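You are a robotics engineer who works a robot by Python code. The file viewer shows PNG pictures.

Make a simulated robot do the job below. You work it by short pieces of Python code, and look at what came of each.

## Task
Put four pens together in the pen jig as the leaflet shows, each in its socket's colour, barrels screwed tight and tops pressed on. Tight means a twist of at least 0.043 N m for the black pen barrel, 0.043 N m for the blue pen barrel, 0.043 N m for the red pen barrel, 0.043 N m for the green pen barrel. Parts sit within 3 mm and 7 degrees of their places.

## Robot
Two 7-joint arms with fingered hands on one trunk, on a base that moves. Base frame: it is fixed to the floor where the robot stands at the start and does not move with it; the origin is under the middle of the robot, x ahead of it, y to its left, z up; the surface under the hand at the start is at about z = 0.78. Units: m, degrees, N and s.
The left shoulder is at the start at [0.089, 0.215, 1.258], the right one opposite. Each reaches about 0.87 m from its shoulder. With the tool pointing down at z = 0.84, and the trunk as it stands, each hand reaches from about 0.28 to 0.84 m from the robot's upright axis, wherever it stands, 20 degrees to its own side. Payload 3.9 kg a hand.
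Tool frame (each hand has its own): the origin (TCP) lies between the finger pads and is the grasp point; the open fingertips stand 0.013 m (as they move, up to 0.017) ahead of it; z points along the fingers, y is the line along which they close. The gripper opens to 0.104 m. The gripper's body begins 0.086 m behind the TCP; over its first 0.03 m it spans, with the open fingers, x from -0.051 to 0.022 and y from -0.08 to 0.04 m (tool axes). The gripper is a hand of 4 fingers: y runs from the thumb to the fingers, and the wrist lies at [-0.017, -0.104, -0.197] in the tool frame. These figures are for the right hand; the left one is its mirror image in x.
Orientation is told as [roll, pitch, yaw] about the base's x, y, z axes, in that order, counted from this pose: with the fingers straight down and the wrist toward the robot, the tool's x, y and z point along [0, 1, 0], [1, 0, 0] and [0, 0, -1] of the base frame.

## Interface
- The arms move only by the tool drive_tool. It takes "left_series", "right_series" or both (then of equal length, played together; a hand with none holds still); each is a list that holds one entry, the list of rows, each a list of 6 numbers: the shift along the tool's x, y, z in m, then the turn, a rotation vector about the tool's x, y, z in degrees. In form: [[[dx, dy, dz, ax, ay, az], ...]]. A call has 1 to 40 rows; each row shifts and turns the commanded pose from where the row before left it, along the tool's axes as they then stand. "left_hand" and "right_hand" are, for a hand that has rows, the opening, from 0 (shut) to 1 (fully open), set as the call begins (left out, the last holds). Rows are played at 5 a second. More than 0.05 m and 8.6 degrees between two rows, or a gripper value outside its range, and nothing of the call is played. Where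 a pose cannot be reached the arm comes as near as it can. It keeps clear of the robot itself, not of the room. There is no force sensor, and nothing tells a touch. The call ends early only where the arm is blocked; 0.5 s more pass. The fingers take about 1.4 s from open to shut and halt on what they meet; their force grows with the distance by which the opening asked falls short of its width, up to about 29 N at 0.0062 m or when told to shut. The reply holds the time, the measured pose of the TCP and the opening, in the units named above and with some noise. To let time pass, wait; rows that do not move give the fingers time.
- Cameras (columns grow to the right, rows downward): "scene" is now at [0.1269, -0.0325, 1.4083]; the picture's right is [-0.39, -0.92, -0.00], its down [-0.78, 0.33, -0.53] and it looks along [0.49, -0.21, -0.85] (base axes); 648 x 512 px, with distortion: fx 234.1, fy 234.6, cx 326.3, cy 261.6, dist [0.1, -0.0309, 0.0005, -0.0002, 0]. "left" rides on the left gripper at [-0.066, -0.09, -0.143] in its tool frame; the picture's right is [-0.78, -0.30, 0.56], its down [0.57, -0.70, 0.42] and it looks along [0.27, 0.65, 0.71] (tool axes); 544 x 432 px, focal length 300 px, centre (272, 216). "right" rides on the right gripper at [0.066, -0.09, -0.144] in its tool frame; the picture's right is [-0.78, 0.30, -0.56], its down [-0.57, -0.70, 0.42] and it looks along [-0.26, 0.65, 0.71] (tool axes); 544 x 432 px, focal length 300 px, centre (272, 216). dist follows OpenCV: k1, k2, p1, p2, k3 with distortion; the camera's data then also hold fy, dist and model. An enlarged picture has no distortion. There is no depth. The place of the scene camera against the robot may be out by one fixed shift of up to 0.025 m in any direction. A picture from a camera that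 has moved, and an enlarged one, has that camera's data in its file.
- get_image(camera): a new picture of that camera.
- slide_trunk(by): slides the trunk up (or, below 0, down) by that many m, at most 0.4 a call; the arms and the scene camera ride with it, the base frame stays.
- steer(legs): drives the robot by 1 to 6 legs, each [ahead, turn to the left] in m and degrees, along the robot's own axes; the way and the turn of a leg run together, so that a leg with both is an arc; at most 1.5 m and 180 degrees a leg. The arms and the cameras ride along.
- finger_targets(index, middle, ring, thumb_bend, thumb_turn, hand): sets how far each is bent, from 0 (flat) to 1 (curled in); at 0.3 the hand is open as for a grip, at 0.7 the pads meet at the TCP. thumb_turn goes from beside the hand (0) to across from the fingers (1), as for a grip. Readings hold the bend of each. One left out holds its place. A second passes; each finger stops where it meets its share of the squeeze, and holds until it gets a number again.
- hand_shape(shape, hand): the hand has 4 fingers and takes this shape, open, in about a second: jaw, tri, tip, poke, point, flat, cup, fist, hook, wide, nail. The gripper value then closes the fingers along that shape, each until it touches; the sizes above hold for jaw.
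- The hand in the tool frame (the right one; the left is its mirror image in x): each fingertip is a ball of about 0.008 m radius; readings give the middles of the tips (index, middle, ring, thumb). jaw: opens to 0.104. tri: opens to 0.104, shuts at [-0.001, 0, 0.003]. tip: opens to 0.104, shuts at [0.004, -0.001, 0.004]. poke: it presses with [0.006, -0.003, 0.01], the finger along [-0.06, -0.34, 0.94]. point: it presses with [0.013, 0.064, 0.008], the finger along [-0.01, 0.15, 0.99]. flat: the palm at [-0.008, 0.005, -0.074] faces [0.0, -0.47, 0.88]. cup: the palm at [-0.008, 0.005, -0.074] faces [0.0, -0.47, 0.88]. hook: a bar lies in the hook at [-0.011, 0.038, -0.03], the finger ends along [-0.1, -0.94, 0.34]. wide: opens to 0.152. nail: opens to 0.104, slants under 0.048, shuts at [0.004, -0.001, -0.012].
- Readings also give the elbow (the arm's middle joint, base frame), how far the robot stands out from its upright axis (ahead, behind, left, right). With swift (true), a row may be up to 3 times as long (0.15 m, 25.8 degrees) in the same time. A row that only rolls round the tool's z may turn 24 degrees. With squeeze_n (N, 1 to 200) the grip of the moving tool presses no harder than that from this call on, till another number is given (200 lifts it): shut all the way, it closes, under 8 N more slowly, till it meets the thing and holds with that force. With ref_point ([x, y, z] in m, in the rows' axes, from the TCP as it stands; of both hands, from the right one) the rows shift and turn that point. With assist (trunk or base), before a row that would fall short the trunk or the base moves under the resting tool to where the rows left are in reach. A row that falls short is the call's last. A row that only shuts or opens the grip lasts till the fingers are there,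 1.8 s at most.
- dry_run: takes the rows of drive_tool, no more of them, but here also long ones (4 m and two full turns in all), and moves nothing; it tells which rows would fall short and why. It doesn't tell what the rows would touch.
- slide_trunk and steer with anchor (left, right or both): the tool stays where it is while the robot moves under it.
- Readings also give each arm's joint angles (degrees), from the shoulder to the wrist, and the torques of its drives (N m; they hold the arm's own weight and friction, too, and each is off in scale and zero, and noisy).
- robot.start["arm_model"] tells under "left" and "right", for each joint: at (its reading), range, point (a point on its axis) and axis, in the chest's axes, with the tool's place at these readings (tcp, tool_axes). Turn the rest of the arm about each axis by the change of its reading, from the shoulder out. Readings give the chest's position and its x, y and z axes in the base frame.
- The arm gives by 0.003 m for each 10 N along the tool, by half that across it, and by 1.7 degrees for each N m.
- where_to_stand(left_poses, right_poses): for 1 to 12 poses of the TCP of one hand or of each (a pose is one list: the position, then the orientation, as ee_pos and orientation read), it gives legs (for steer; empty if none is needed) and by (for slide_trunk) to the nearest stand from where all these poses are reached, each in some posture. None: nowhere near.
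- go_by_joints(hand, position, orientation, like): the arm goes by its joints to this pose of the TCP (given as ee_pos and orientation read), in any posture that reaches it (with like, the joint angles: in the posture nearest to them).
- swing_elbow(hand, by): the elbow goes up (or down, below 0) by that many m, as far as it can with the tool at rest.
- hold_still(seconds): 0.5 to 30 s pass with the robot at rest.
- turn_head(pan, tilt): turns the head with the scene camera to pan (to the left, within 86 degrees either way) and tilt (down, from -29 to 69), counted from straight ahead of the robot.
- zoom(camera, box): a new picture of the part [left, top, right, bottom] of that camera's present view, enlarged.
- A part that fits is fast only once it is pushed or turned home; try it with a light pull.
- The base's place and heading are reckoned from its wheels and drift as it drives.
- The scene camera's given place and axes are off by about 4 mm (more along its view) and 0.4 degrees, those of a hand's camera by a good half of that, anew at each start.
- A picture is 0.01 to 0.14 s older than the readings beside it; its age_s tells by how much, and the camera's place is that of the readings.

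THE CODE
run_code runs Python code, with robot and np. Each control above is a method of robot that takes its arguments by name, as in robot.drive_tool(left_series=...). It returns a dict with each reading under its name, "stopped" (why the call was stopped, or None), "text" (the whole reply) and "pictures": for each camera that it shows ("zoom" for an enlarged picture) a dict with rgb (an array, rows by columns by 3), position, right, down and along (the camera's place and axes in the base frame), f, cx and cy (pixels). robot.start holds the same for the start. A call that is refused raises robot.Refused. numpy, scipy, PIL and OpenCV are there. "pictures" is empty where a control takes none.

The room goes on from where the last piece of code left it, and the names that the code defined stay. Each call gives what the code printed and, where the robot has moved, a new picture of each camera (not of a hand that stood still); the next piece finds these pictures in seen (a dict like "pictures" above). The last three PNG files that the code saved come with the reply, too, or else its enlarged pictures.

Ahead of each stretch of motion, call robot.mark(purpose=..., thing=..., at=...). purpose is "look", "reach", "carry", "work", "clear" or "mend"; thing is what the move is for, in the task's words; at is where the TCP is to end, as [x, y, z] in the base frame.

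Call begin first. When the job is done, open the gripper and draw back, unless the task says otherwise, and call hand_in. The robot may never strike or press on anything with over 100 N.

Request:
begin()

```text
The code runs in /workdir/runs/start0.
t: 0.0
left_ee_pos: [0.5851, -0.0692, 1.1188]
left_orientation: [-0.1, 0.0, 0.0]
left_width: 0.1037
left_shape: jaw
left_bend: [0.3, 0.3, 0.3, 0.3, 0.98]
left_fingertips: [[-0.0119, 0.0588, 0.0031], [0.0104, 0.0598, 0.004], [0.0357, 0.0604, 0.0002], [0.0003, -0.0605, 0.001]]
left_joint angles: [109.5, 38.5, -89.1, 83.3, -100.2, 70.1, -108.0]
left_joint torques: [17.72, 7.92, 8.61, -2.25, 0.04, -0.23, -0.01]
left_elbow: [0.3531, 0.2614, 1.3728]
right_ee_pos: [0.4389, -0.388, 1.0287]
right_orientation: [-0.1, 0.0, 0.0]
right_width: 0.1033
right_shape: jaw
right_bend: [0.3, 0.3, 0.3, 0.3, 0.98]
right_fingertips: [[0.0116, 0.0596, 0.003], [-0.0106, 0.0597, 0.0041], [-0.0355, 0.0582, -0.0005], [0.0003, -0.0606, 0.0005]]
right_joint angles: [9.1, 143.7, -46.6, 137.4, 26.9, -3.7, 99.1]
right_joint torques: [5.91, 8.4, 3.91, -3.83, 0.0, -0.08, 0.06]
right_elbow: [0.0673, -0.4093, 1.4528]
trunk travel left (down, up): [-0.685, 0.255]
robot x, y, heading: [0.0001, -0.0049, 0.1]
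stands out: [0.662, 0.235, 0.333, 0.489]
chest position: [0.0008, -0.0, 1.232]
chest axes: [[1.0, 0.0, -0.0002], [0.0, 1.0, 0.0001], [0.0002, -0.0001, 1.0]]
head pan, tilt: [-22.7, 57.8]
at 0 s; pictures: scene, right, left
```

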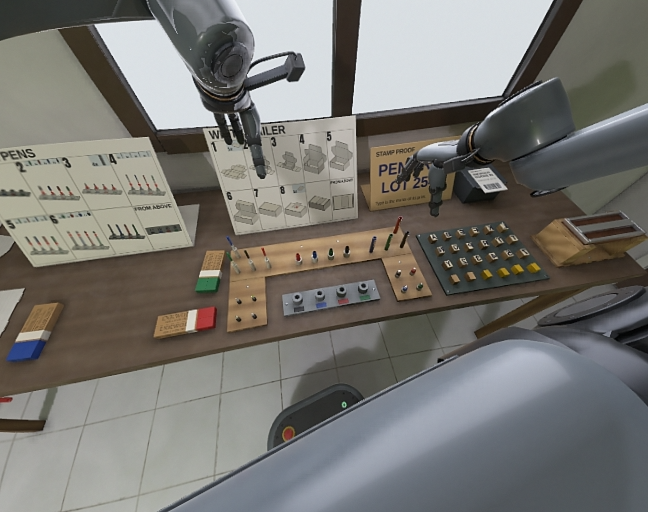

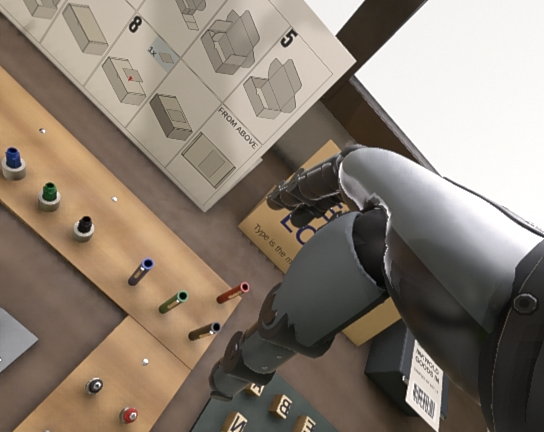

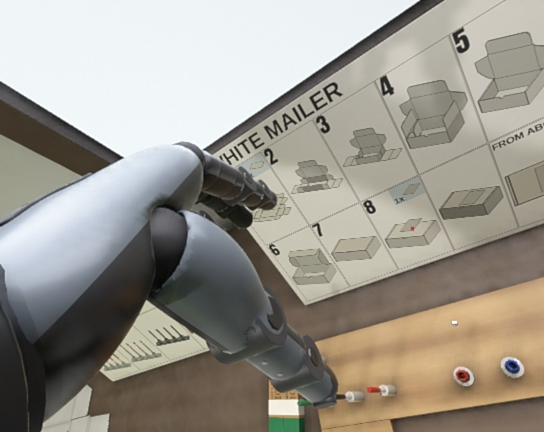

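```python
from PIL import Image
import cv2
def sv(pic,name,scale=1):
    im=Image.fromarray(pic['rgb'] if isinstance(pic,dict) else pic)
    if scale!=1: im=im.resize((int(im.width*scale),int(im.height*scale)),Image.LANCZOS)
    im.save(name)
print(robot.start.keys())
print(robot.start['arm_model'])
z=robot.zoom(camera='scene',box=[0,130,200,280]); print(z['text']); print({k:v for k,v in z['pictures']['zoom'].items() if k!='rgb'})
sv(z['pictures']['zoom'],'a.png')
z=robot.zoom(camera='scene',box=[215,205,445,345]); sv(z['pictures']['zoom'],'b.png'); print(z['pictures']['zoom']['rgb'].shape)
```

```text
dict_keys(['stopped', 'text', 't', 'left_ee_pos', 'left_orientation', 'left_width', 'left_shape', 'left_bend', 'left_fingertips', 'left_joint angles', 'left_joint torques', 'left_elbow', 'right_ee_pos', 'right_orientation', 'right_width', 'right_shape', 'right_bend', 'right_fingertips', 'right_joint angles', 'right_joint torques', 'right_elbow', 'trunk travel left (down, up)', 'robot x, y, heading', 'stands out', 'chest position', 'chest axes', 'head pan, tilt', 'pictures', 'arm_model'])
{'left': {'at': [109.53, 38.51, -89.14, 83.31, -100.2, 70.06, -107.99], 'range': [[-66.0, 170.0], [-23.0, 147.0], [-147.0, 147.0], [2.0, 144.0], [-164.0, 164.0], [-115.0, 115.0], [-172.0, 172.0]], 'point': [[0.0698, 0.1537, 0.0001], [0.0892, 0.2151, 0.0262], [0.1653, 0.2373, 0.0614], [0.3531, 0.2612, 0.139], [0.4256, 0.1745, 0.1409], [0.4803, -0.0517, 0.0831], [0.5134, -0.0517, 0.0392]], 'axis': [[0.0, -0.9554, -0.2954], [-0.3344, -0.2784, 0.9004], [-0.8779, -0.2553, -0.4051], [0.3395, 0.2645, -0.9026], [-0.4376, 0.8939, 0.0973], [0.7594, 0.3094, 0.5724], [-0.6019, 0.0, 0.7985]], 'slides': [False, False, False, False, False, False, False], 'tcp': [0.5848, -0.0685, -0.1134], 'tool_axes': [[-0.0004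, 1.0, -0.0003], [1.0, 0.0004, 0.0002], [0.0002, -0.0003, -1.0]]}, 'right': {'at': [9.12, 143.68, -46.56, 137.37, 26.87, -3.69, 99.06], 'range': [[-66.0, 170.0], [-23.0, 147.0], [-147.0, 147.0], [2.0, 144.0], [-164.0, 164.0], [-115.0, 115.0], [-172.0, 172.0]], 'point': [[0.0698, -0.1534, 0.0001], [0.0731, -0.2228, 0.0004], [0.0649, -0.2744, 0.0696], [0.0687, -0.4111, 0.2218], [0.1483, -0.4281, 0.1433], [0.3341, -0.4035, -0.0063], [0.3672, -0.4035, -0.0502]], 'axis': [[0.0, -0.9553, 0.2956], [-0.9873, -0.0469, -0.1516], [-0.0944, -0.5944, 0.7986], [0.6291, 0.5861, 0.5106], [0.592, 0.0644, -0.8033], [0.7889, 0.1578, 0.594], [0.6014, 0.0008, -0.7989]], 'slides': [False, False, False, False, False, False, False], 'tcp': [0.4384, -0.3865, -0.2029], 'tool_axes': [[-0.0007, 1.0, 0.0004], [1.0, 0.0007, -0.0005], [-0.0005, 0.0004, -1.0]]}}
3.56 times; it has an f, cx and cy of its own
{'position': array([ 0.1269, -0.0325,  1.4083]), 'right': array([-3.865e-01, -9.223e-01, -1.000e-04]), 'down': array([-0.7805,  0.3271, -0.5328]), 'along': array([ 0.4914, -0.2059, -0.8463]), 'f': 833.7, 'cx': 1077.8, 'cy': 448.4, 'age_s': 0.046}
(513, 648, 3)
at 0 s; pictures: a.png, b.png
```

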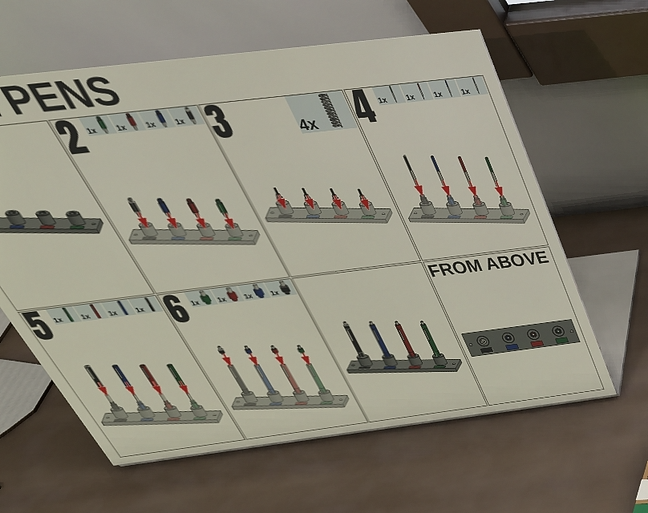

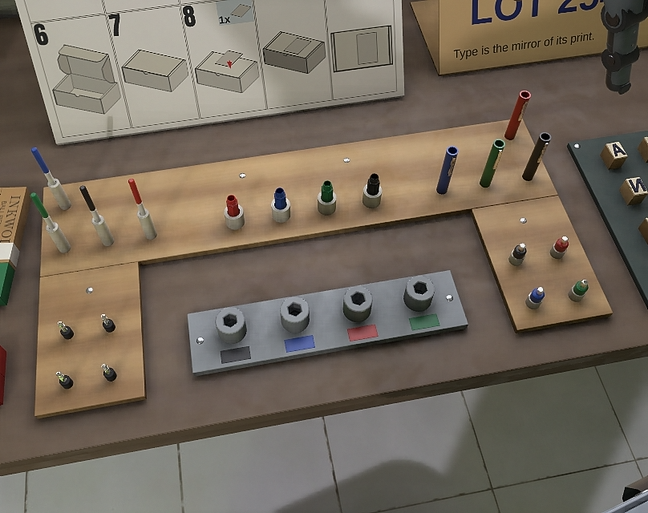

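```python
def zz(box,name,cam='scene',scale=1.5):
    z=robot.zoom(camera=cam,box=box); p=z['pictures']['zoom']; sv(p,name,scale); return p
zz([0,150,100,235],'a.png');zz([80,150,180,235],'b.png');zz([10,200,110,275],'c.png')
```

```text
at 0 s; pictures: a.png, b.png, c.png
```

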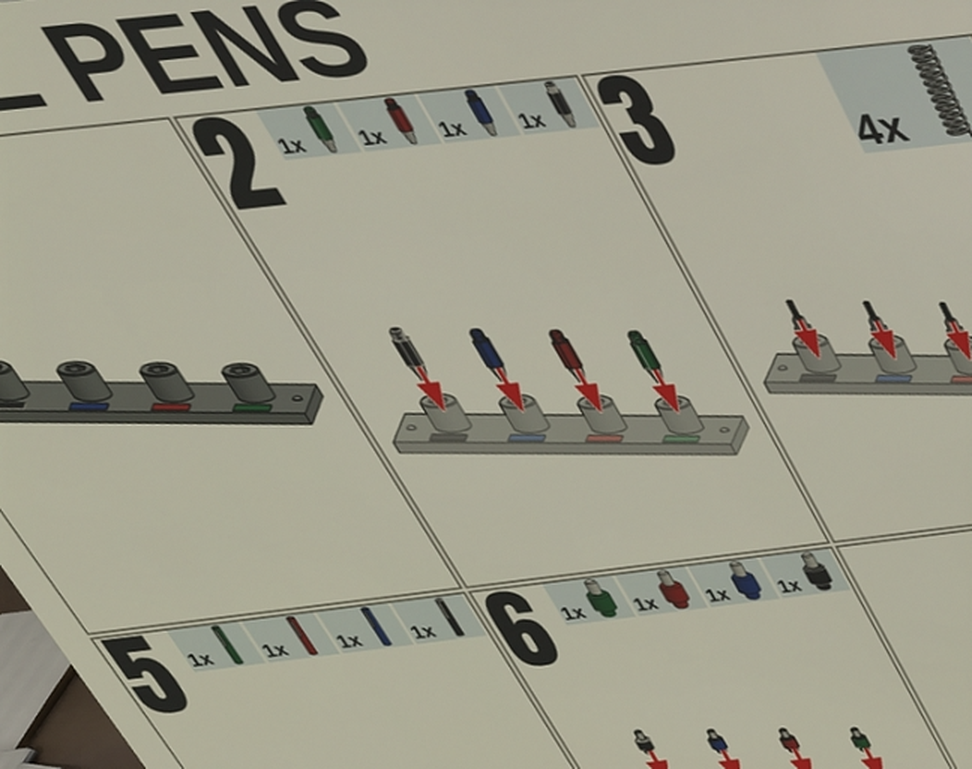

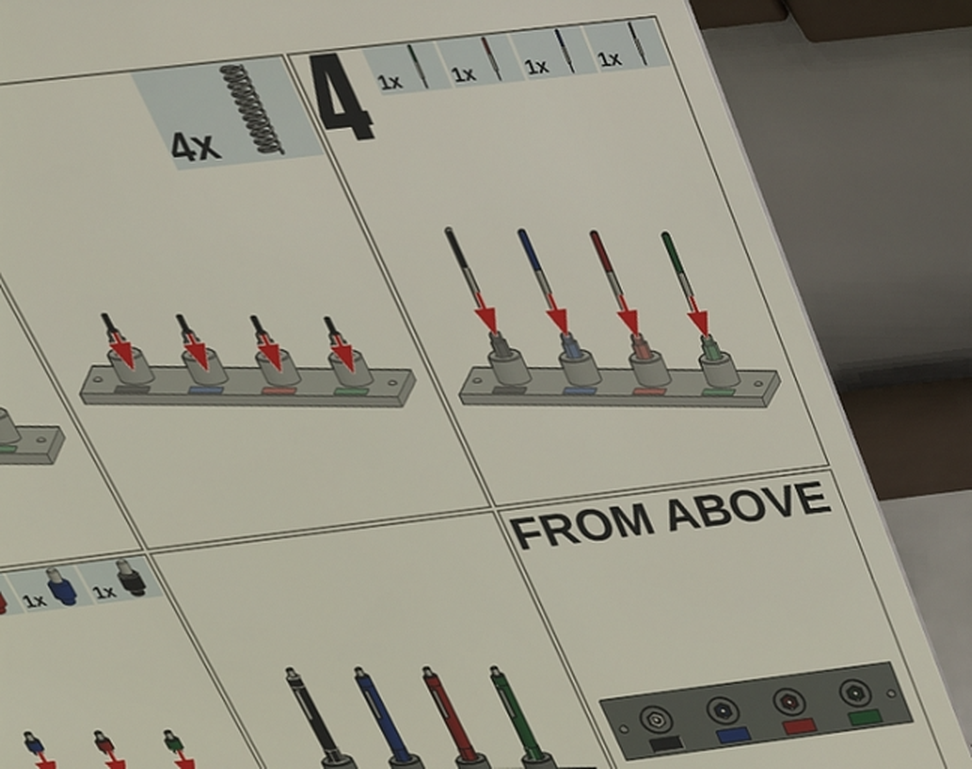

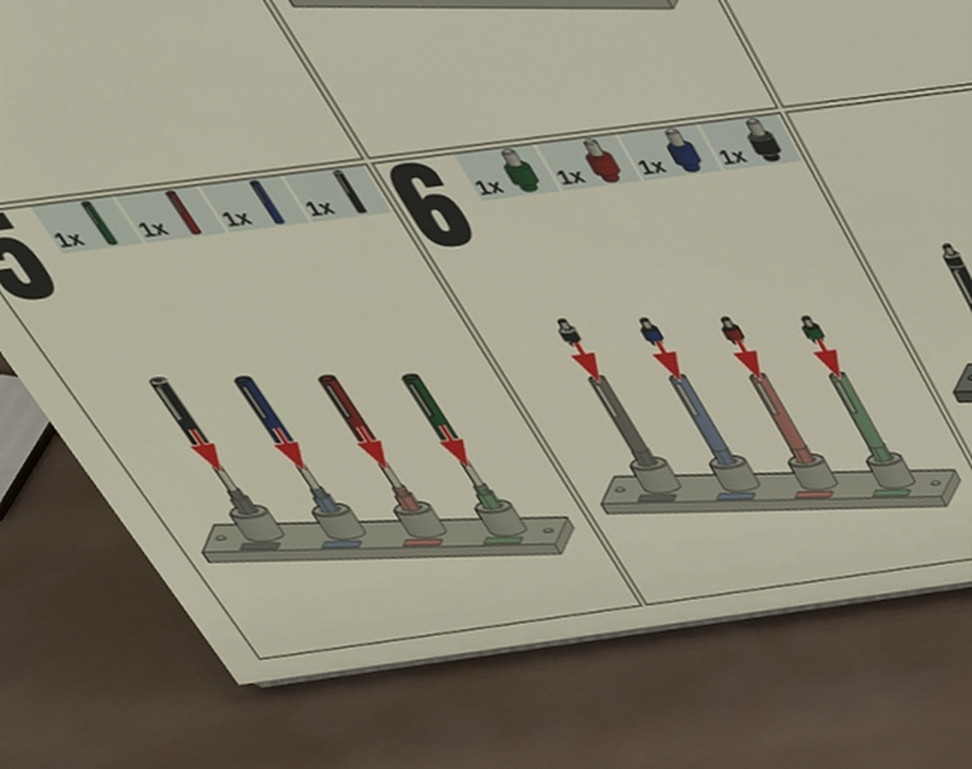

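```python
zz([215,230,300,335],'a.png');zz([280,235,385,320],'b.png');zz([355,210,440,305],'c.png')
```

```text
at 0 s; pictures: a.png, b.png, c.png
```

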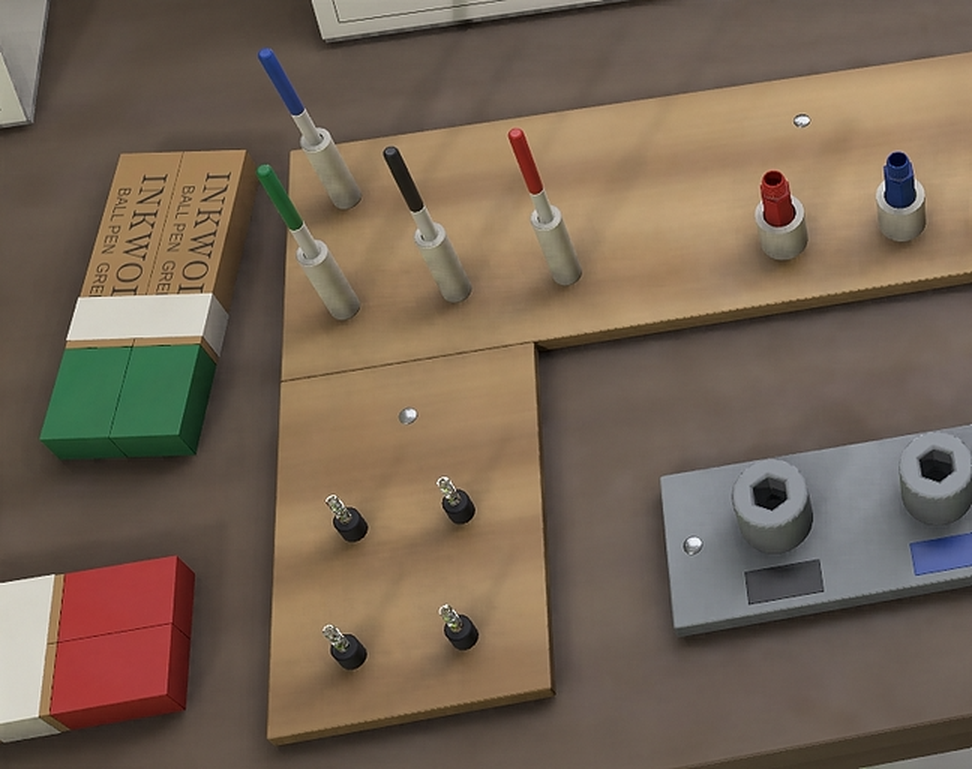

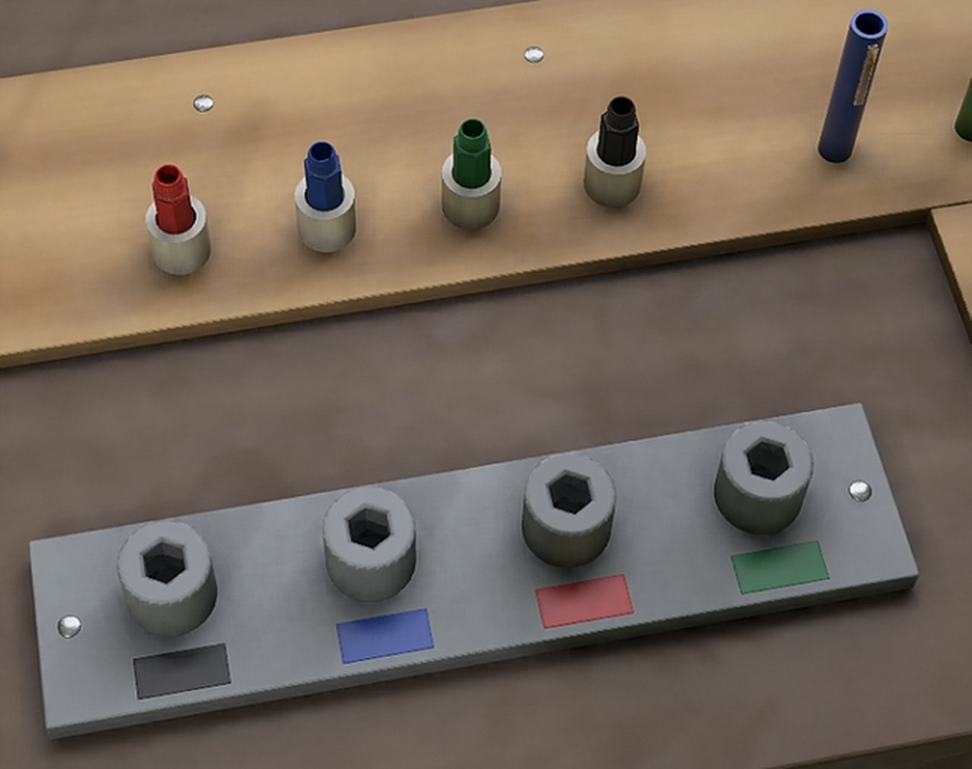

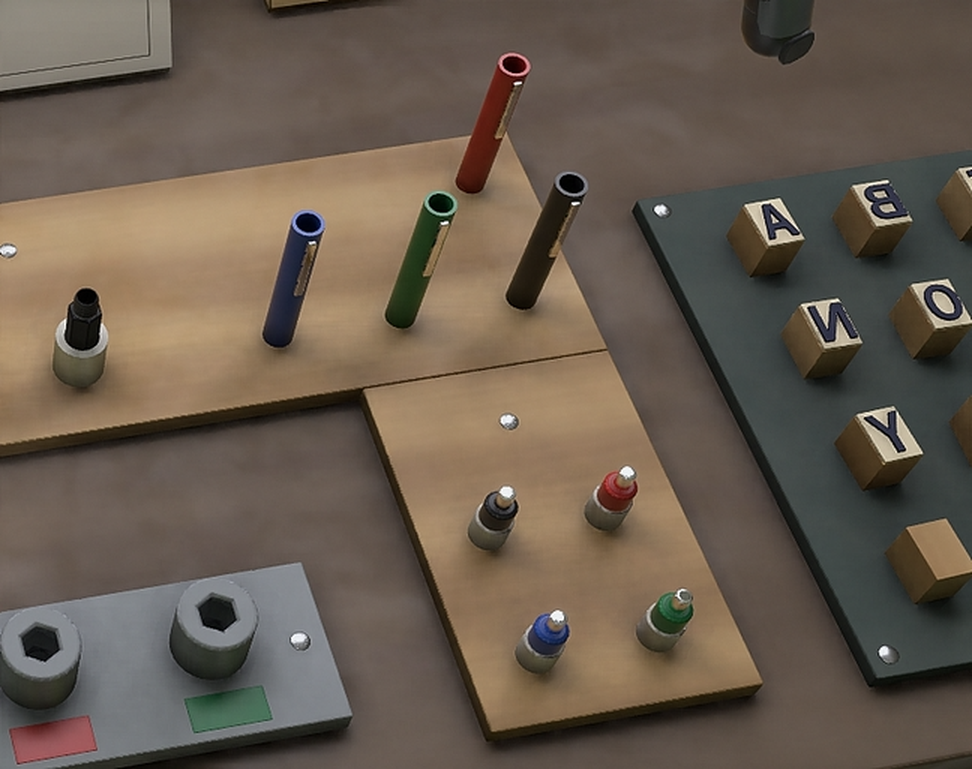

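```python
from scipy.spatial.transform import Rotation as Rot
np.set_printoptions(precision=4,suppress=True,linewidth=160)
S0=robot.start['pictures']
for c in S0: print(c,{k:v for k,v in S0[c].items() if k!='rgb'})
def ray(p,u,v):
    if 'dist' in p and p.get('dist') is not None:
        K=np.array([[p['f'],0,p['cx']],[0,p.get('fy',p['f']),p['cy']],[0,0,1.]])
        x,y=cv2.undistortPoints(np.array([[[u,v]]],float),K,np.array(p['dist'],float))[0,0]
    else: x,y=(u-p['cx'])/p['f'],(v-p['cy'])/p['f']
    d=x*np.array(p['right'])+y*np.array(p['down'])+np.array(p['along'])
    return np.array(p['position']),d/np.linalg.norm(d)
def onz(p,u,v,z):
    o,d=ray(p,u,v); return o+d*(z-o[2])/d[2]
def proj(p,X):
    X=np.atleast_2d(X)-np.array(p['position']); R=np.array([p['right'],p['down'],p['along']]); c=X@R.T
    if 'dist' in p and p.get('dist') is not None:
        K=np.array([[p['f'],0,p['cx']],[0,p.get('fy',p['f']),p['cy']],[0,0,1.]])
        return cv2.projectPoints(c,np.zeros(3),np.zeros(3),K,np.array(p['dist'],float))[0][:,0]
    return np.c_[p['cx']+p['f']*c[:,0]/c[:,2],p['cy']+p['f']*c[:,1]/c[:,2]]
def tri(rs):
    A=np.zeros((3,3));b=np.zeros(3)
    for o,d in rs:
        M=np.eye(3)-np.outer(d,d);A+=M;b+=M@o
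    X=np.linalg.solve(A,b); return X,[np.linalg.norm(np.cross(X-o,d)) for o,d in rs]
s=S0['scene']
for n,(u,v) in dict(sockK=(297,302),sockG=(363,292),gripR=(299,262),gripK=(347,254),barB=(371,250),barK=(402,246),barR=(394,232),topB=(405,292),sprN=(240,320),refG=(238,274),edge1=(100,375),edge2=(500,302)).items():
    print(n,onz(s,u,v,0.79))
zz([0,0,544,432],'a.png','right'); zz([0,100,272,432],'b.png','right'); zz([272,260,544,432],'c.png','left')
```

```text
scene {'position': array([ 0.1269, -0.0325,  1.4083]), 'right': array([-0.3865, -0.9223, -0.0001]), 'down': array([-0.7805,  0.3271, -0.5328]), 'along': array([ 0.4914, -0.2059, -0.8463]), 'f': 234.1, 'cx': 326.3, 'cy': 261.6, 'fy': 234.6, 'dist': array([ 0.1   , -0.0309,  0.0005, -0.0002,  0.    ]), 'model': 'radial', 'age_s': 0.046}
right {'position': array([ 0.3492, -0.3204,  1.1724]), 'right': array([ 0.2974, -0.7753,  0.5572]), 'down': array([-0.7012, -0.5734, -0.4236]), 'along': array([ 0.6479, -0.2647, -0.7142]), 'f': 300.0, 'cx': 272.0, 'cy': 216.0, 'age_s': 0.034}
left {'position': array([ 0.4956, -0.1359,  1.2617]), 'right': array([-0.2963, -0.7757, -0.5572]), 'down': array([-0.7014,  0.5727, -0.4243]), 'along': array([ 0.6482,  0.2652, -0.7138]), 'f': 300.0, 'cx': 272.0, 'cy': 216.0, 'age_s': 0.026}
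sockK [ 0.3945 -0.0555  0.79  ]
sockG [ 0.3501 -0.2404  0.79  ]
gripR [ 0.5174 -0.104   0.79  ]
gripK [ 0.4868 -0.2547  0.79  ]
barB [ 0.471  -0.3322  0.79  ]
barK [ 0.4463 -0.4309  0.79  ]
barR [ 0.5062 -0.4378  0.79  ]
topB [ 0.3048 -0.3505  0.79  ]
sprN [0.4059 0.0991 0.79  ]
refG [0.5475 0.0766 0.79  ]
edge1 [0.4048 0.4081 0.79  ]
edge2 [ 0.1853 -0.567   0.79  ]
at 0 s; pictures: a.png, b.png, c.png
```

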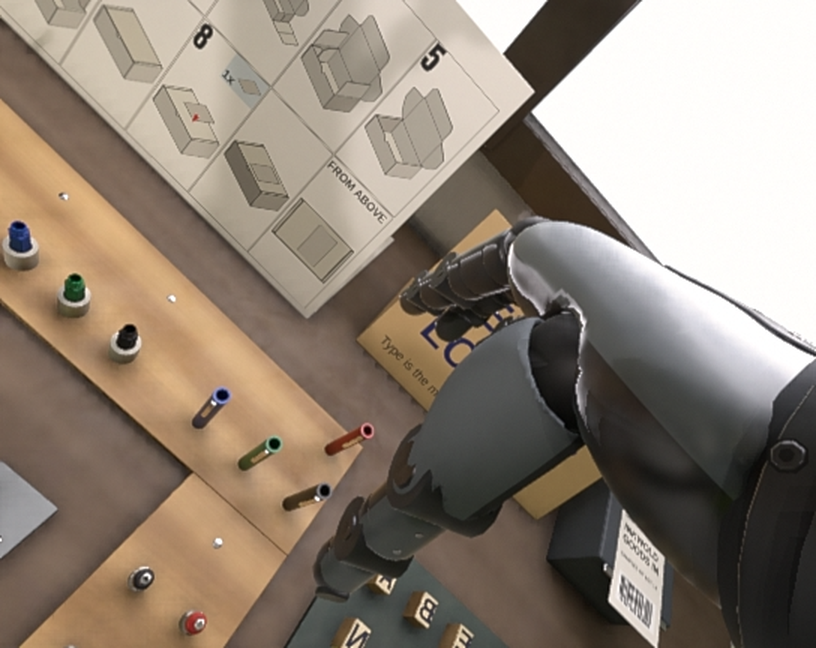

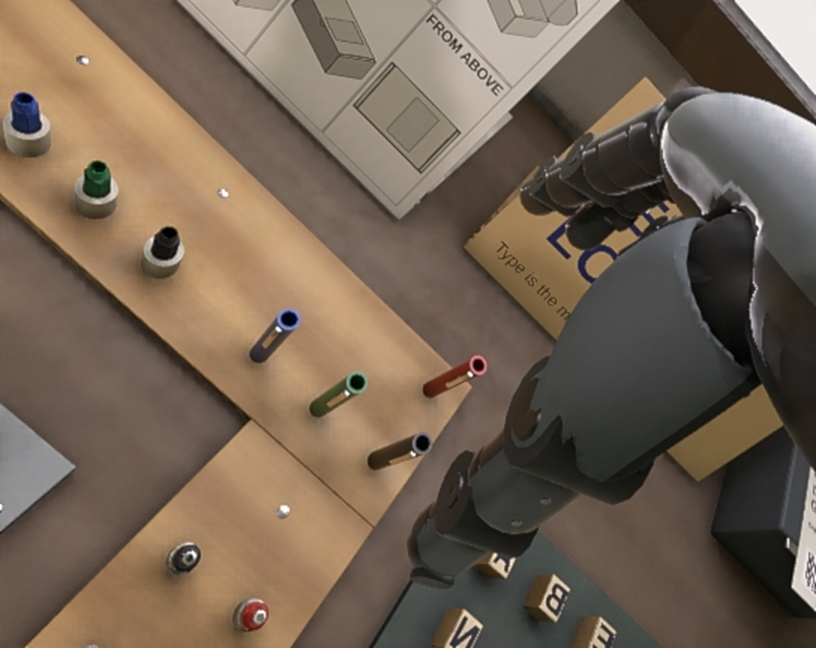

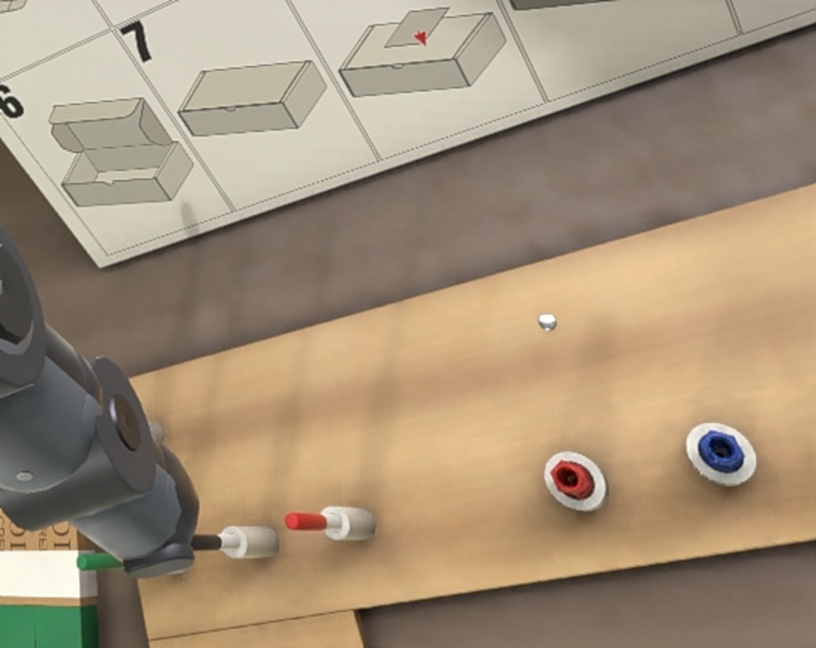

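```python
import pickle, time
from PIL import ImageDraw
SZ={'scene':(648,512),'left':(544,432),'right':(544,432)}
def zpx(cam,u,v,mag=6):
    W,H=SZ[cam]; w,h=W/mag,H/mag
    l=min(max(u-w/2,0),W-w); t=min(max(v-h/2,0),H-h)
    b=[int(round(l)),int(round(t)),int(round(l+w)),int(round(t+h))]
    z=robot.zoom(camera=cam,box=b); p=z['pictures']['zoom']; p['cam']=cam
    return p
A={}
A['s_jig']=zpx('scene',331,297); A['s_grip']=zpx('scene',323,258); A['s_bar']=zpx('scene',390,245); A['s_top']=zpx('scene',400,280); A['s_ref']=zpx('scene',255,262); A['s_spr']=zpx('scene',255,305)
A['l_grip']=zpx('left',478,392); A['l_ref']=zpx('left',365,392); A['l_scr']=zpx('left',455,345)
A['r_grip']=zpx('right',45,195); A['r_grip2']=zpx('right',90,215);A['r_bar']=zpx('right',165,285); A['r_bar2']=zpx('right',210,312); A['r_top']=zpx('right',115,390); A['r_jig']=zpx('right',30,345)
for k,p in A.items(): print(k,p['rgb'].shape,p['f'],p['cx'],p['cy'],p['position'],p['along'])
def crop(p,u,v,w,h=None,sc=4,marks=(),grid=10,gain=1.0):
    h=h or w
    l,t=int(round(u-w/2)),int(round(v-h/2))
    rgb=p['rgb']
    if gain!=1: rgb=(255*(rgb/255.)**(1/gain)).astype(np.uint8)
    im=Image.fromarray(rgb).crop((l,t,l+w,t+h)).resize((int(w*sc),int(h*sc)),Image.BICUBIC); d=ImageDraw.Draw(im)
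    if grid:
        for x in range((l//grid+1)*grid,l+w,grid):
            X=(x-l+.5)*sc; d.line([X,0,X,5],fill=(255,255,0))
            if x%(grid*2)==0: d.text((X-8,6),str(x),fill=(255,255,0))
        for y in range((t//grid+1)*grid,t+h,grid):
            Y=(y-t+.5)*sc; d.line([0,Y,5,Y],fill=(255,255,0))
            if y%(grid*2)==0: d.text((7,Y-5),str(y),fill=(255,255,0))
    for m in marks:
        pts,col=m
        for x,y in np.atleast_2d(pts):
            X,Y=(x-l+.5)*sc,(y-t+.5)*sc; d.ellipse([X-1,Y-1,X+1,Y+1],fill=col)
    return im
def sheet(ims,name,cols=3):
    w=max(i.width for i in ims);h=max(i.height for i in ims); rows=(len(ims)+cols-1)//cols
    S=Image.new('RGB',(w*min(cols,len(ims)),h*rows))
    for k,i in enumerate(ims): S.paste(i,((k%cols)*w,(k//cols)*h))
    S.save(name)
def full(p,sc=1.5,**k):
    H,W=p['rgb'].shape[:2]; return crop(p,W/2,H/2,W,H,sc,grid=25,**k)
sheet([full(A[k],1.25) for k in ['s_jig','s_grip','s_bar','s_top']],'a.png',2)
sheet([full(A[k],1.25) for k in ['s_ref','s_spr','l_grip','l_ref']],'b.png',2)
sheet([full(A[k],1.1) for k in ['l_scr','r_grip','r_grip2','r_bar','r_bar2','r_top']],'c.png',3)
```

```text
s_jig (513, 648, 3) 1412.5 295.9 46.1 [ 0.1269 -0.0325  1.4083] [ 0.4914 -0.2059 -0.8463]
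s_grip (513, 648, 3) 1404.5 343.2 277.9 [ 0.1269 -0.0325  1.4083] [ 0.4914 -0.2059 -0.8463]
s_bar (513, 648, 3) 1407.2 -51.1 355.0 [ 0.1269 -0.0325  1.4083] [ 0.4914 -0.2059 -0.8463]
s_top (513, 648, 3) 1408.6 -109.2 147.2 [ 0.1269 -0.0325  1.4083] [ 0.4914 -0.2059 -0.8463]
s_ref (513, 648, 3) 1405.9 742.5 254.3 [ 0.1269 -0.0325  1.4083] [ 0.4914 -0.2059 -0.8463]
s_spr (513, 648, 3) 1418.2 745.7 -2.1 [ 0.1269 -0.0325  1.4083] [ 0.4914 -0.2059 -0.8463]
l_grip (432, 544, 3) 1800.2 -964.0 -840.0 [ 0.4956 -0.1359  1.2617] [ 0.6482  0.2652 -0.7138]
l_ref (432, 544, 3) 1800.2 -286.0 -840.0 [ 0.4956 -0.1359  1.2617] [ 0.6482  0.2652 -0.7138]
l_scr (432, 544, 3) 1800.2 -826.0 -558.0 [ 0.4956 -0.1359  1.2617] [ 0.6482  0.2652 -0.7138]
r_grip (432, 544, 3) 1793.6 1626.0 341.5 [ 0.3492 -0.3204  1.1724] [ 0.6479 -0.2647 -0.7142]
r_grip2 (432, 544, 3) 1800.2 1364.0 222.0 [ 0.3492 -0.3204  1.1724] [ 0.6479 -0.2647 -0.7142]
r_bar (432, 544, 3) 1800.2 914.0 -198.0 [ 0.3492 -0.3204  1.1724] [ 0.6479 -0.2647 -0.7142]
r_bar2 (432, 544, 3) 1800.2 644.0 -360.0 [ 0.3492 -0.3204  1.1724] [ 0.6479 -0.2647 -0.7142]
r_top (432, 544, 3) 1800.2 1214.0 -828.0 [ 0.3492 -0.3204  1.1724] [ 0.6479 -0.2647 -0.7142]
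r_jig (432, 544, 3) 1793.6 1626.0 -555.2 [ 0.3492 -0.3204  1.1724] [ 0.6479 -0.2647 -0.7142]
at 0 s; pictures: a.png, b.png, c.png
```

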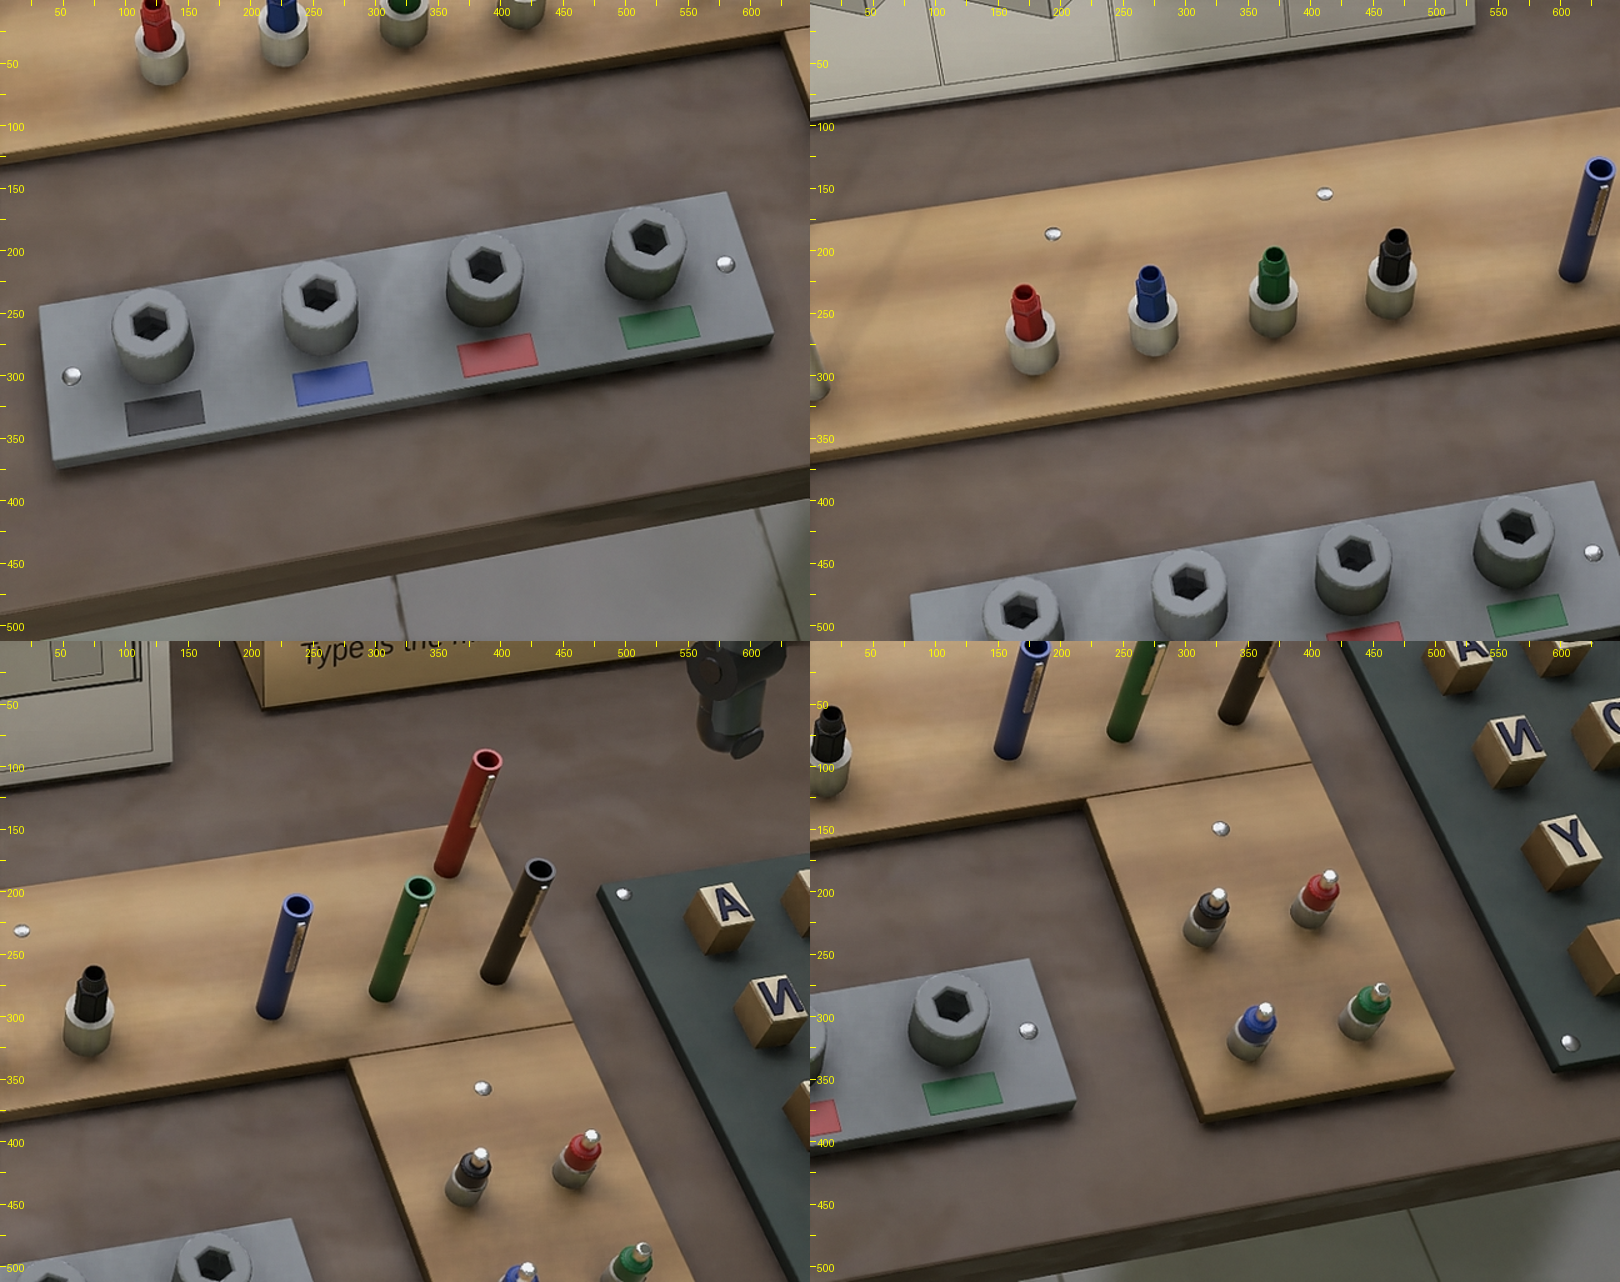

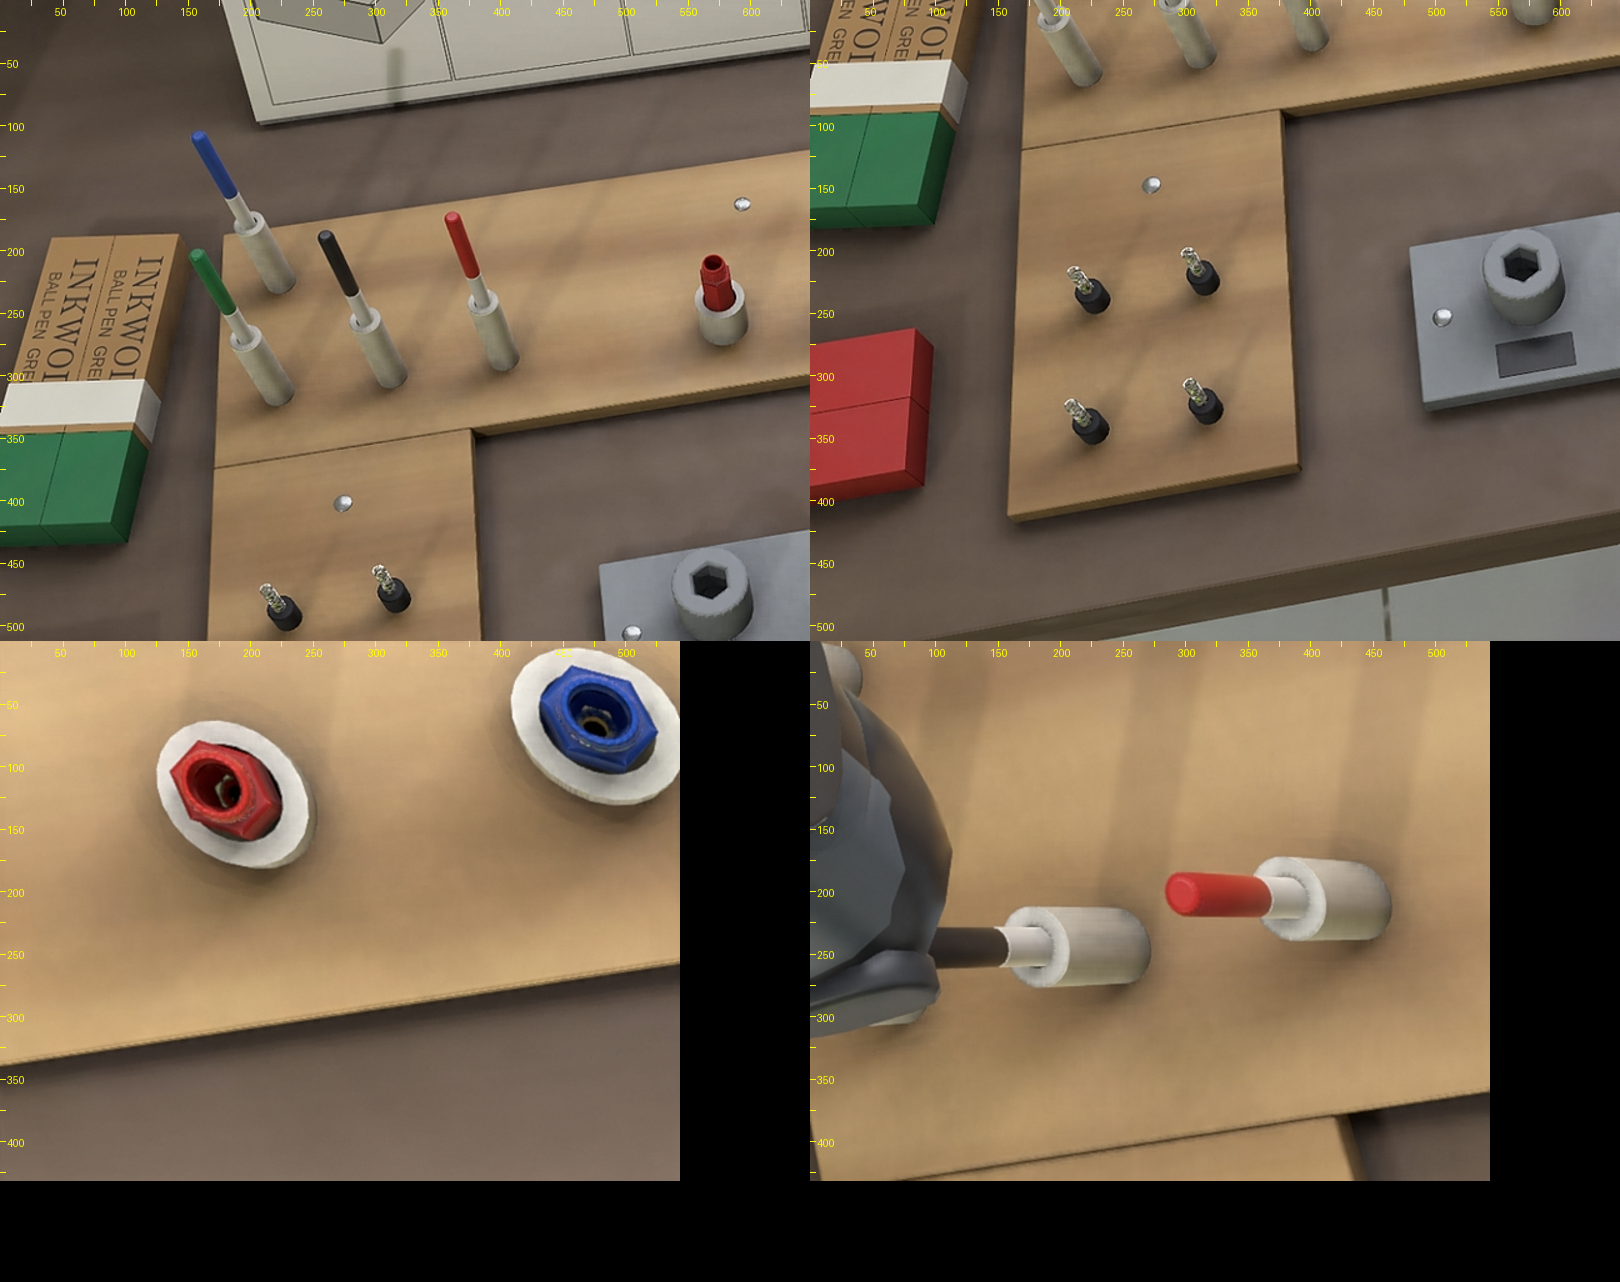

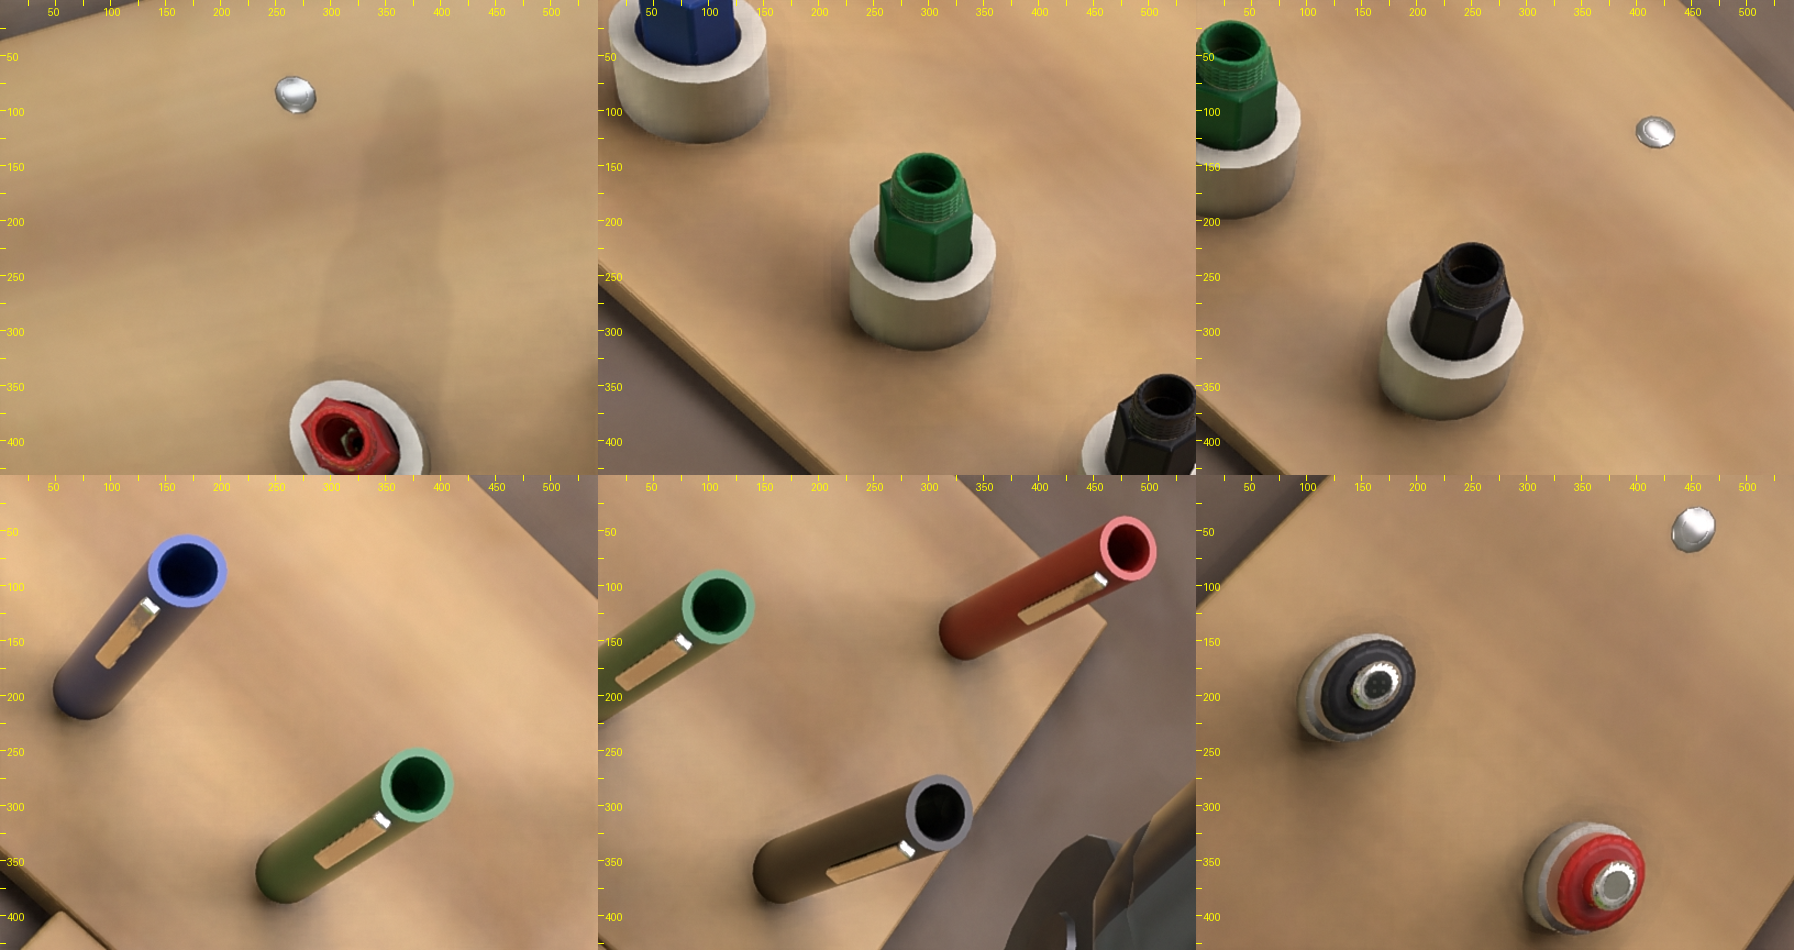

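```python
from scipy.ndimage import map_coordinates, gaussian_filter
from scipy.optimize import minimize, least_squares
def fixp(p):
    if not p.get('fixed'):
        p['cx']-=0.5;p['cy']-=0.5;p['fixed']=True
    return p
for p in A.values(): fixp(p)
_zpx=zpx
def zpx(cam,u,v,mag=6): return fixp(_zpx(cam,u,v,mag))
def samp(p,uv,sig=0.7):
    key='g%.1f'%sig
    if key not in p: p[key]=gaussian_filter(p['rgb'].astype(np.float32),(sig,sig,0))
    g=p[key]
    return np.stack([map_coordinates(g[...,c],[uv[:,1],uv[:,0]],order=1,mode='nearest') for c in range(3)],1)
def circ(c,r,n=72,ax=(0,0,1),a0=0,a1=360):
    a=np.radians(np.linspace(a0,a1,n,endpoint=False)); ax=np.array(ax,float); ax/=np.linalg.norm(ax)
    e1=np.array([1.,0,0])-ax[0]*ax; e1/=np.linalg.norm(e1); e2=np.cross(ax,e1)
    return np.array(c)+r*(np.outer(np.cos(a),e1)+np.outer(np.sin(a),e2))
def edgescore(p,uv,nrm,sig=0.7,d=1.0):
    return np.linalg.norm(samp(p,uv+d*nrm,sig)-samp(p,uv-d*nrm,sig),axis=1)
def fitcirc(p,u,v,z,r,srch=4,fixr=False,a0=0,a1=360,rr=0.12):
    def sc(q,sig):
        c=onz(p,q[0],q[1],z); R=r*(1 if fixr else q[2]/20)
        uv=proj(p,circ(c,R,a0=a0,a1=a1)); uv2=proj(p,circ(c,R*1.01,a0=a0,a1=a1)); t=np.gradient(uv,axis=0); n=np.c_[t[:,1],-t[:,0]]; n/=np.linalg.norm(n,axis=1)[:,None]
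        return -np.mean(np.sqrt(edgescore(p,uv,n,sig)+3))
    best=min(((sc([u+i,v+j,k],1.0),u+i,v+j,k) for i in np.arange(-srch,srch+.1,max(1,srch/4)) for j in np.arange(-srch,srch+.1,max(1,srch/4)) for k in ([20] if fixr else [20*(1-rr/2),20,20*(1+rr/2)])))
    q=np.array(best[1:],float)
    o=minimize(sc,q,args=(0.7,),method='Nelder-Mead',options=dict(initial_simplex=np.vstack([q,q+np.eye(3)*0.6]),xatol=0.02,fatol=1e-4))
    q=o.x; R=r*(1 if fixr else q[2]/20); c=onz(p,q[0],q[1],z)
    return dict(uv=q[:2],r=R,c=c,score=-o.fun,pts=proj(p,circ(c,R,36)))
# first rough triangulation
obs0={'sA':[('s_grip',194,186),('l_scr',268,85)],'sB':[('s_grip',411,154),('r_grip2',417,119)],'sD':[('s_top',328,149),('r_top',452,49)],
'gR':[('s_grip',171,233),('l_grip',172,116)],'gB':[('s_grip',271,218),('l_grip',478,60)],'gG':[('s_grip',371,203),('r_grip',298,159)],'gK':[('s_grip',469,188),('r_grip2',250,240)],
'bB':[('s_bar',237,211),('r_bar',170,86)],'bG':[('s_bar',335,197),('r_bar',379,281)],'bK':[('s_bar',431,183),('r_bar2',310,306)],'bR':[('s_bar',389,95),('r_bar2',481,65)],
'tK':[('s_top',327,203),('r_top',165,189)],'tR':[('s_top',415,189),('r_top',382,371)],'fR':[('s_ref',361,172),('l_ref',296,200)]}
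for k,o in obs0.items(): print(k,*tri([ray(A[n],u,v) for n,u,v in o]))
```

```text
sA [ 0.5846 -0.1354  0.7708] [np.float64(0.0012248092680911186), np.float64(0.0012248092680910698)]
sB [ 0.5564 -0.2517  0.7808] [np.float64(0.004047757723163798), np.float64(0.004047757723163808)]
sD [ 0.4073 -0.3974  0.7753] [np.float64(0.0047235144913188), np.float64(0.004723514491318818)]
gR [ 0.5263 -0.1073  0.8195] [np.float64(0.001373168769286698), np.float64(0.0013731687692866922)]
gB [ 0.5152 -0.1571  0.82  ] [np.float64(0.0013313954618185684), np.float64(0.0013313954618185643)]
gG [ 0.505  -0.2043  0.8257] [np.float64(0.0036457112679282757), np.float64(0.0036457112679282437)]
gK [ 0.4939 -0.2538  0.8264] [np.float64(0.0038217937371614976), np.float64(0.003821793737161505)]
bB [ 0.4767 -0.3329  0.8517] [np.float64(0.0038778371728838534), np.float64(0.0038778371728836556)]
bG [ 0.466  -0.3827  0.8508] [np.float64(0.0041794260384888345), np.float64(0.004179426038489184)]
bK [ 0.4563 -0.4336  0.848 ] [np.float64(0.004343472496323956), np.float64(0.004343472496323973)]
bR [ 0.5127 -0.4432  0.8538] [np.float64(0.004189344606334732), np.float64(0.004189344606334686)]
tK [ 0.3678 -0.3629  0.8042] [np.float64(0.004923942293675115), np.float64(0.004923942293675184)]
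tR [ 0.3585 -0.4092  0.8009] [np.float64(0.004763422136227369), np.float64(0.004763422136227389)]
fR [ 0.5461 -0.0173  0.8746] [np.float64(0.0013366367414040952), np.float64(0.0013366367414040234)]
at 0 s; pictures: none, as the robot has not moved
```

```python
t0=time.time()
rs=[robot.get_image(camera='right') for i in range(4)]
print(time.time()-t0)
print(rs[0]['text']); print(rs[0].keys())
for r in rs:
    p=r['pictures']['right']; print(p['position'],p['along'],r.get('right_ee_pos'),r.get('right_orientation'),r.get('right_joint torques'),r.get('t'))
d=robot.dry_run(right_series=[[[0,0,0.1,0,0,0]]]); print(d)
print([m for m in dir(robot) if not m.startswith('_')])
```

```text
1.5458786487579346
taken
dict_keys(['stopped', 'text', 'taken', 'pictures'])
[ 0.3492 -0.3204  1.1724] [ 0.6479 -0.2647 -0.7142] None None None None
[ 0.3492 -0.3204  1.1724] [ 0.6479 -0.2647 -0.7142] None None None None
[ 0.3492 -0.3204  1.1724] [ 0.6479 -0.2647 -0.7142] None None None None
[ 0.3492 -0.3204  1.1724] [ 0.6479 -0.2647 -0.7142] None None None None
{'stopped': None, 'text': 'every row is in reach\nright fingertips at the last pose, as now bent (base frame): [[0.498, -0.375, 0.926], [0.499, -0.398, 0.925], [0.498, -0.422, 0.929], [0.379, -0.387, 0.928]]', 'every row is in reach': '', 'right fingertips at the last pose, as now bent (base frame)': [[0.498, -0.375, 0.926], [0.499, -0.398, 0.925], [0.498, -0.422, 0.929], [0.379, -0.387, 0.928]], 'pictures': {}}
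['Refused', 'start']
at 0 s; pictures: scene
```

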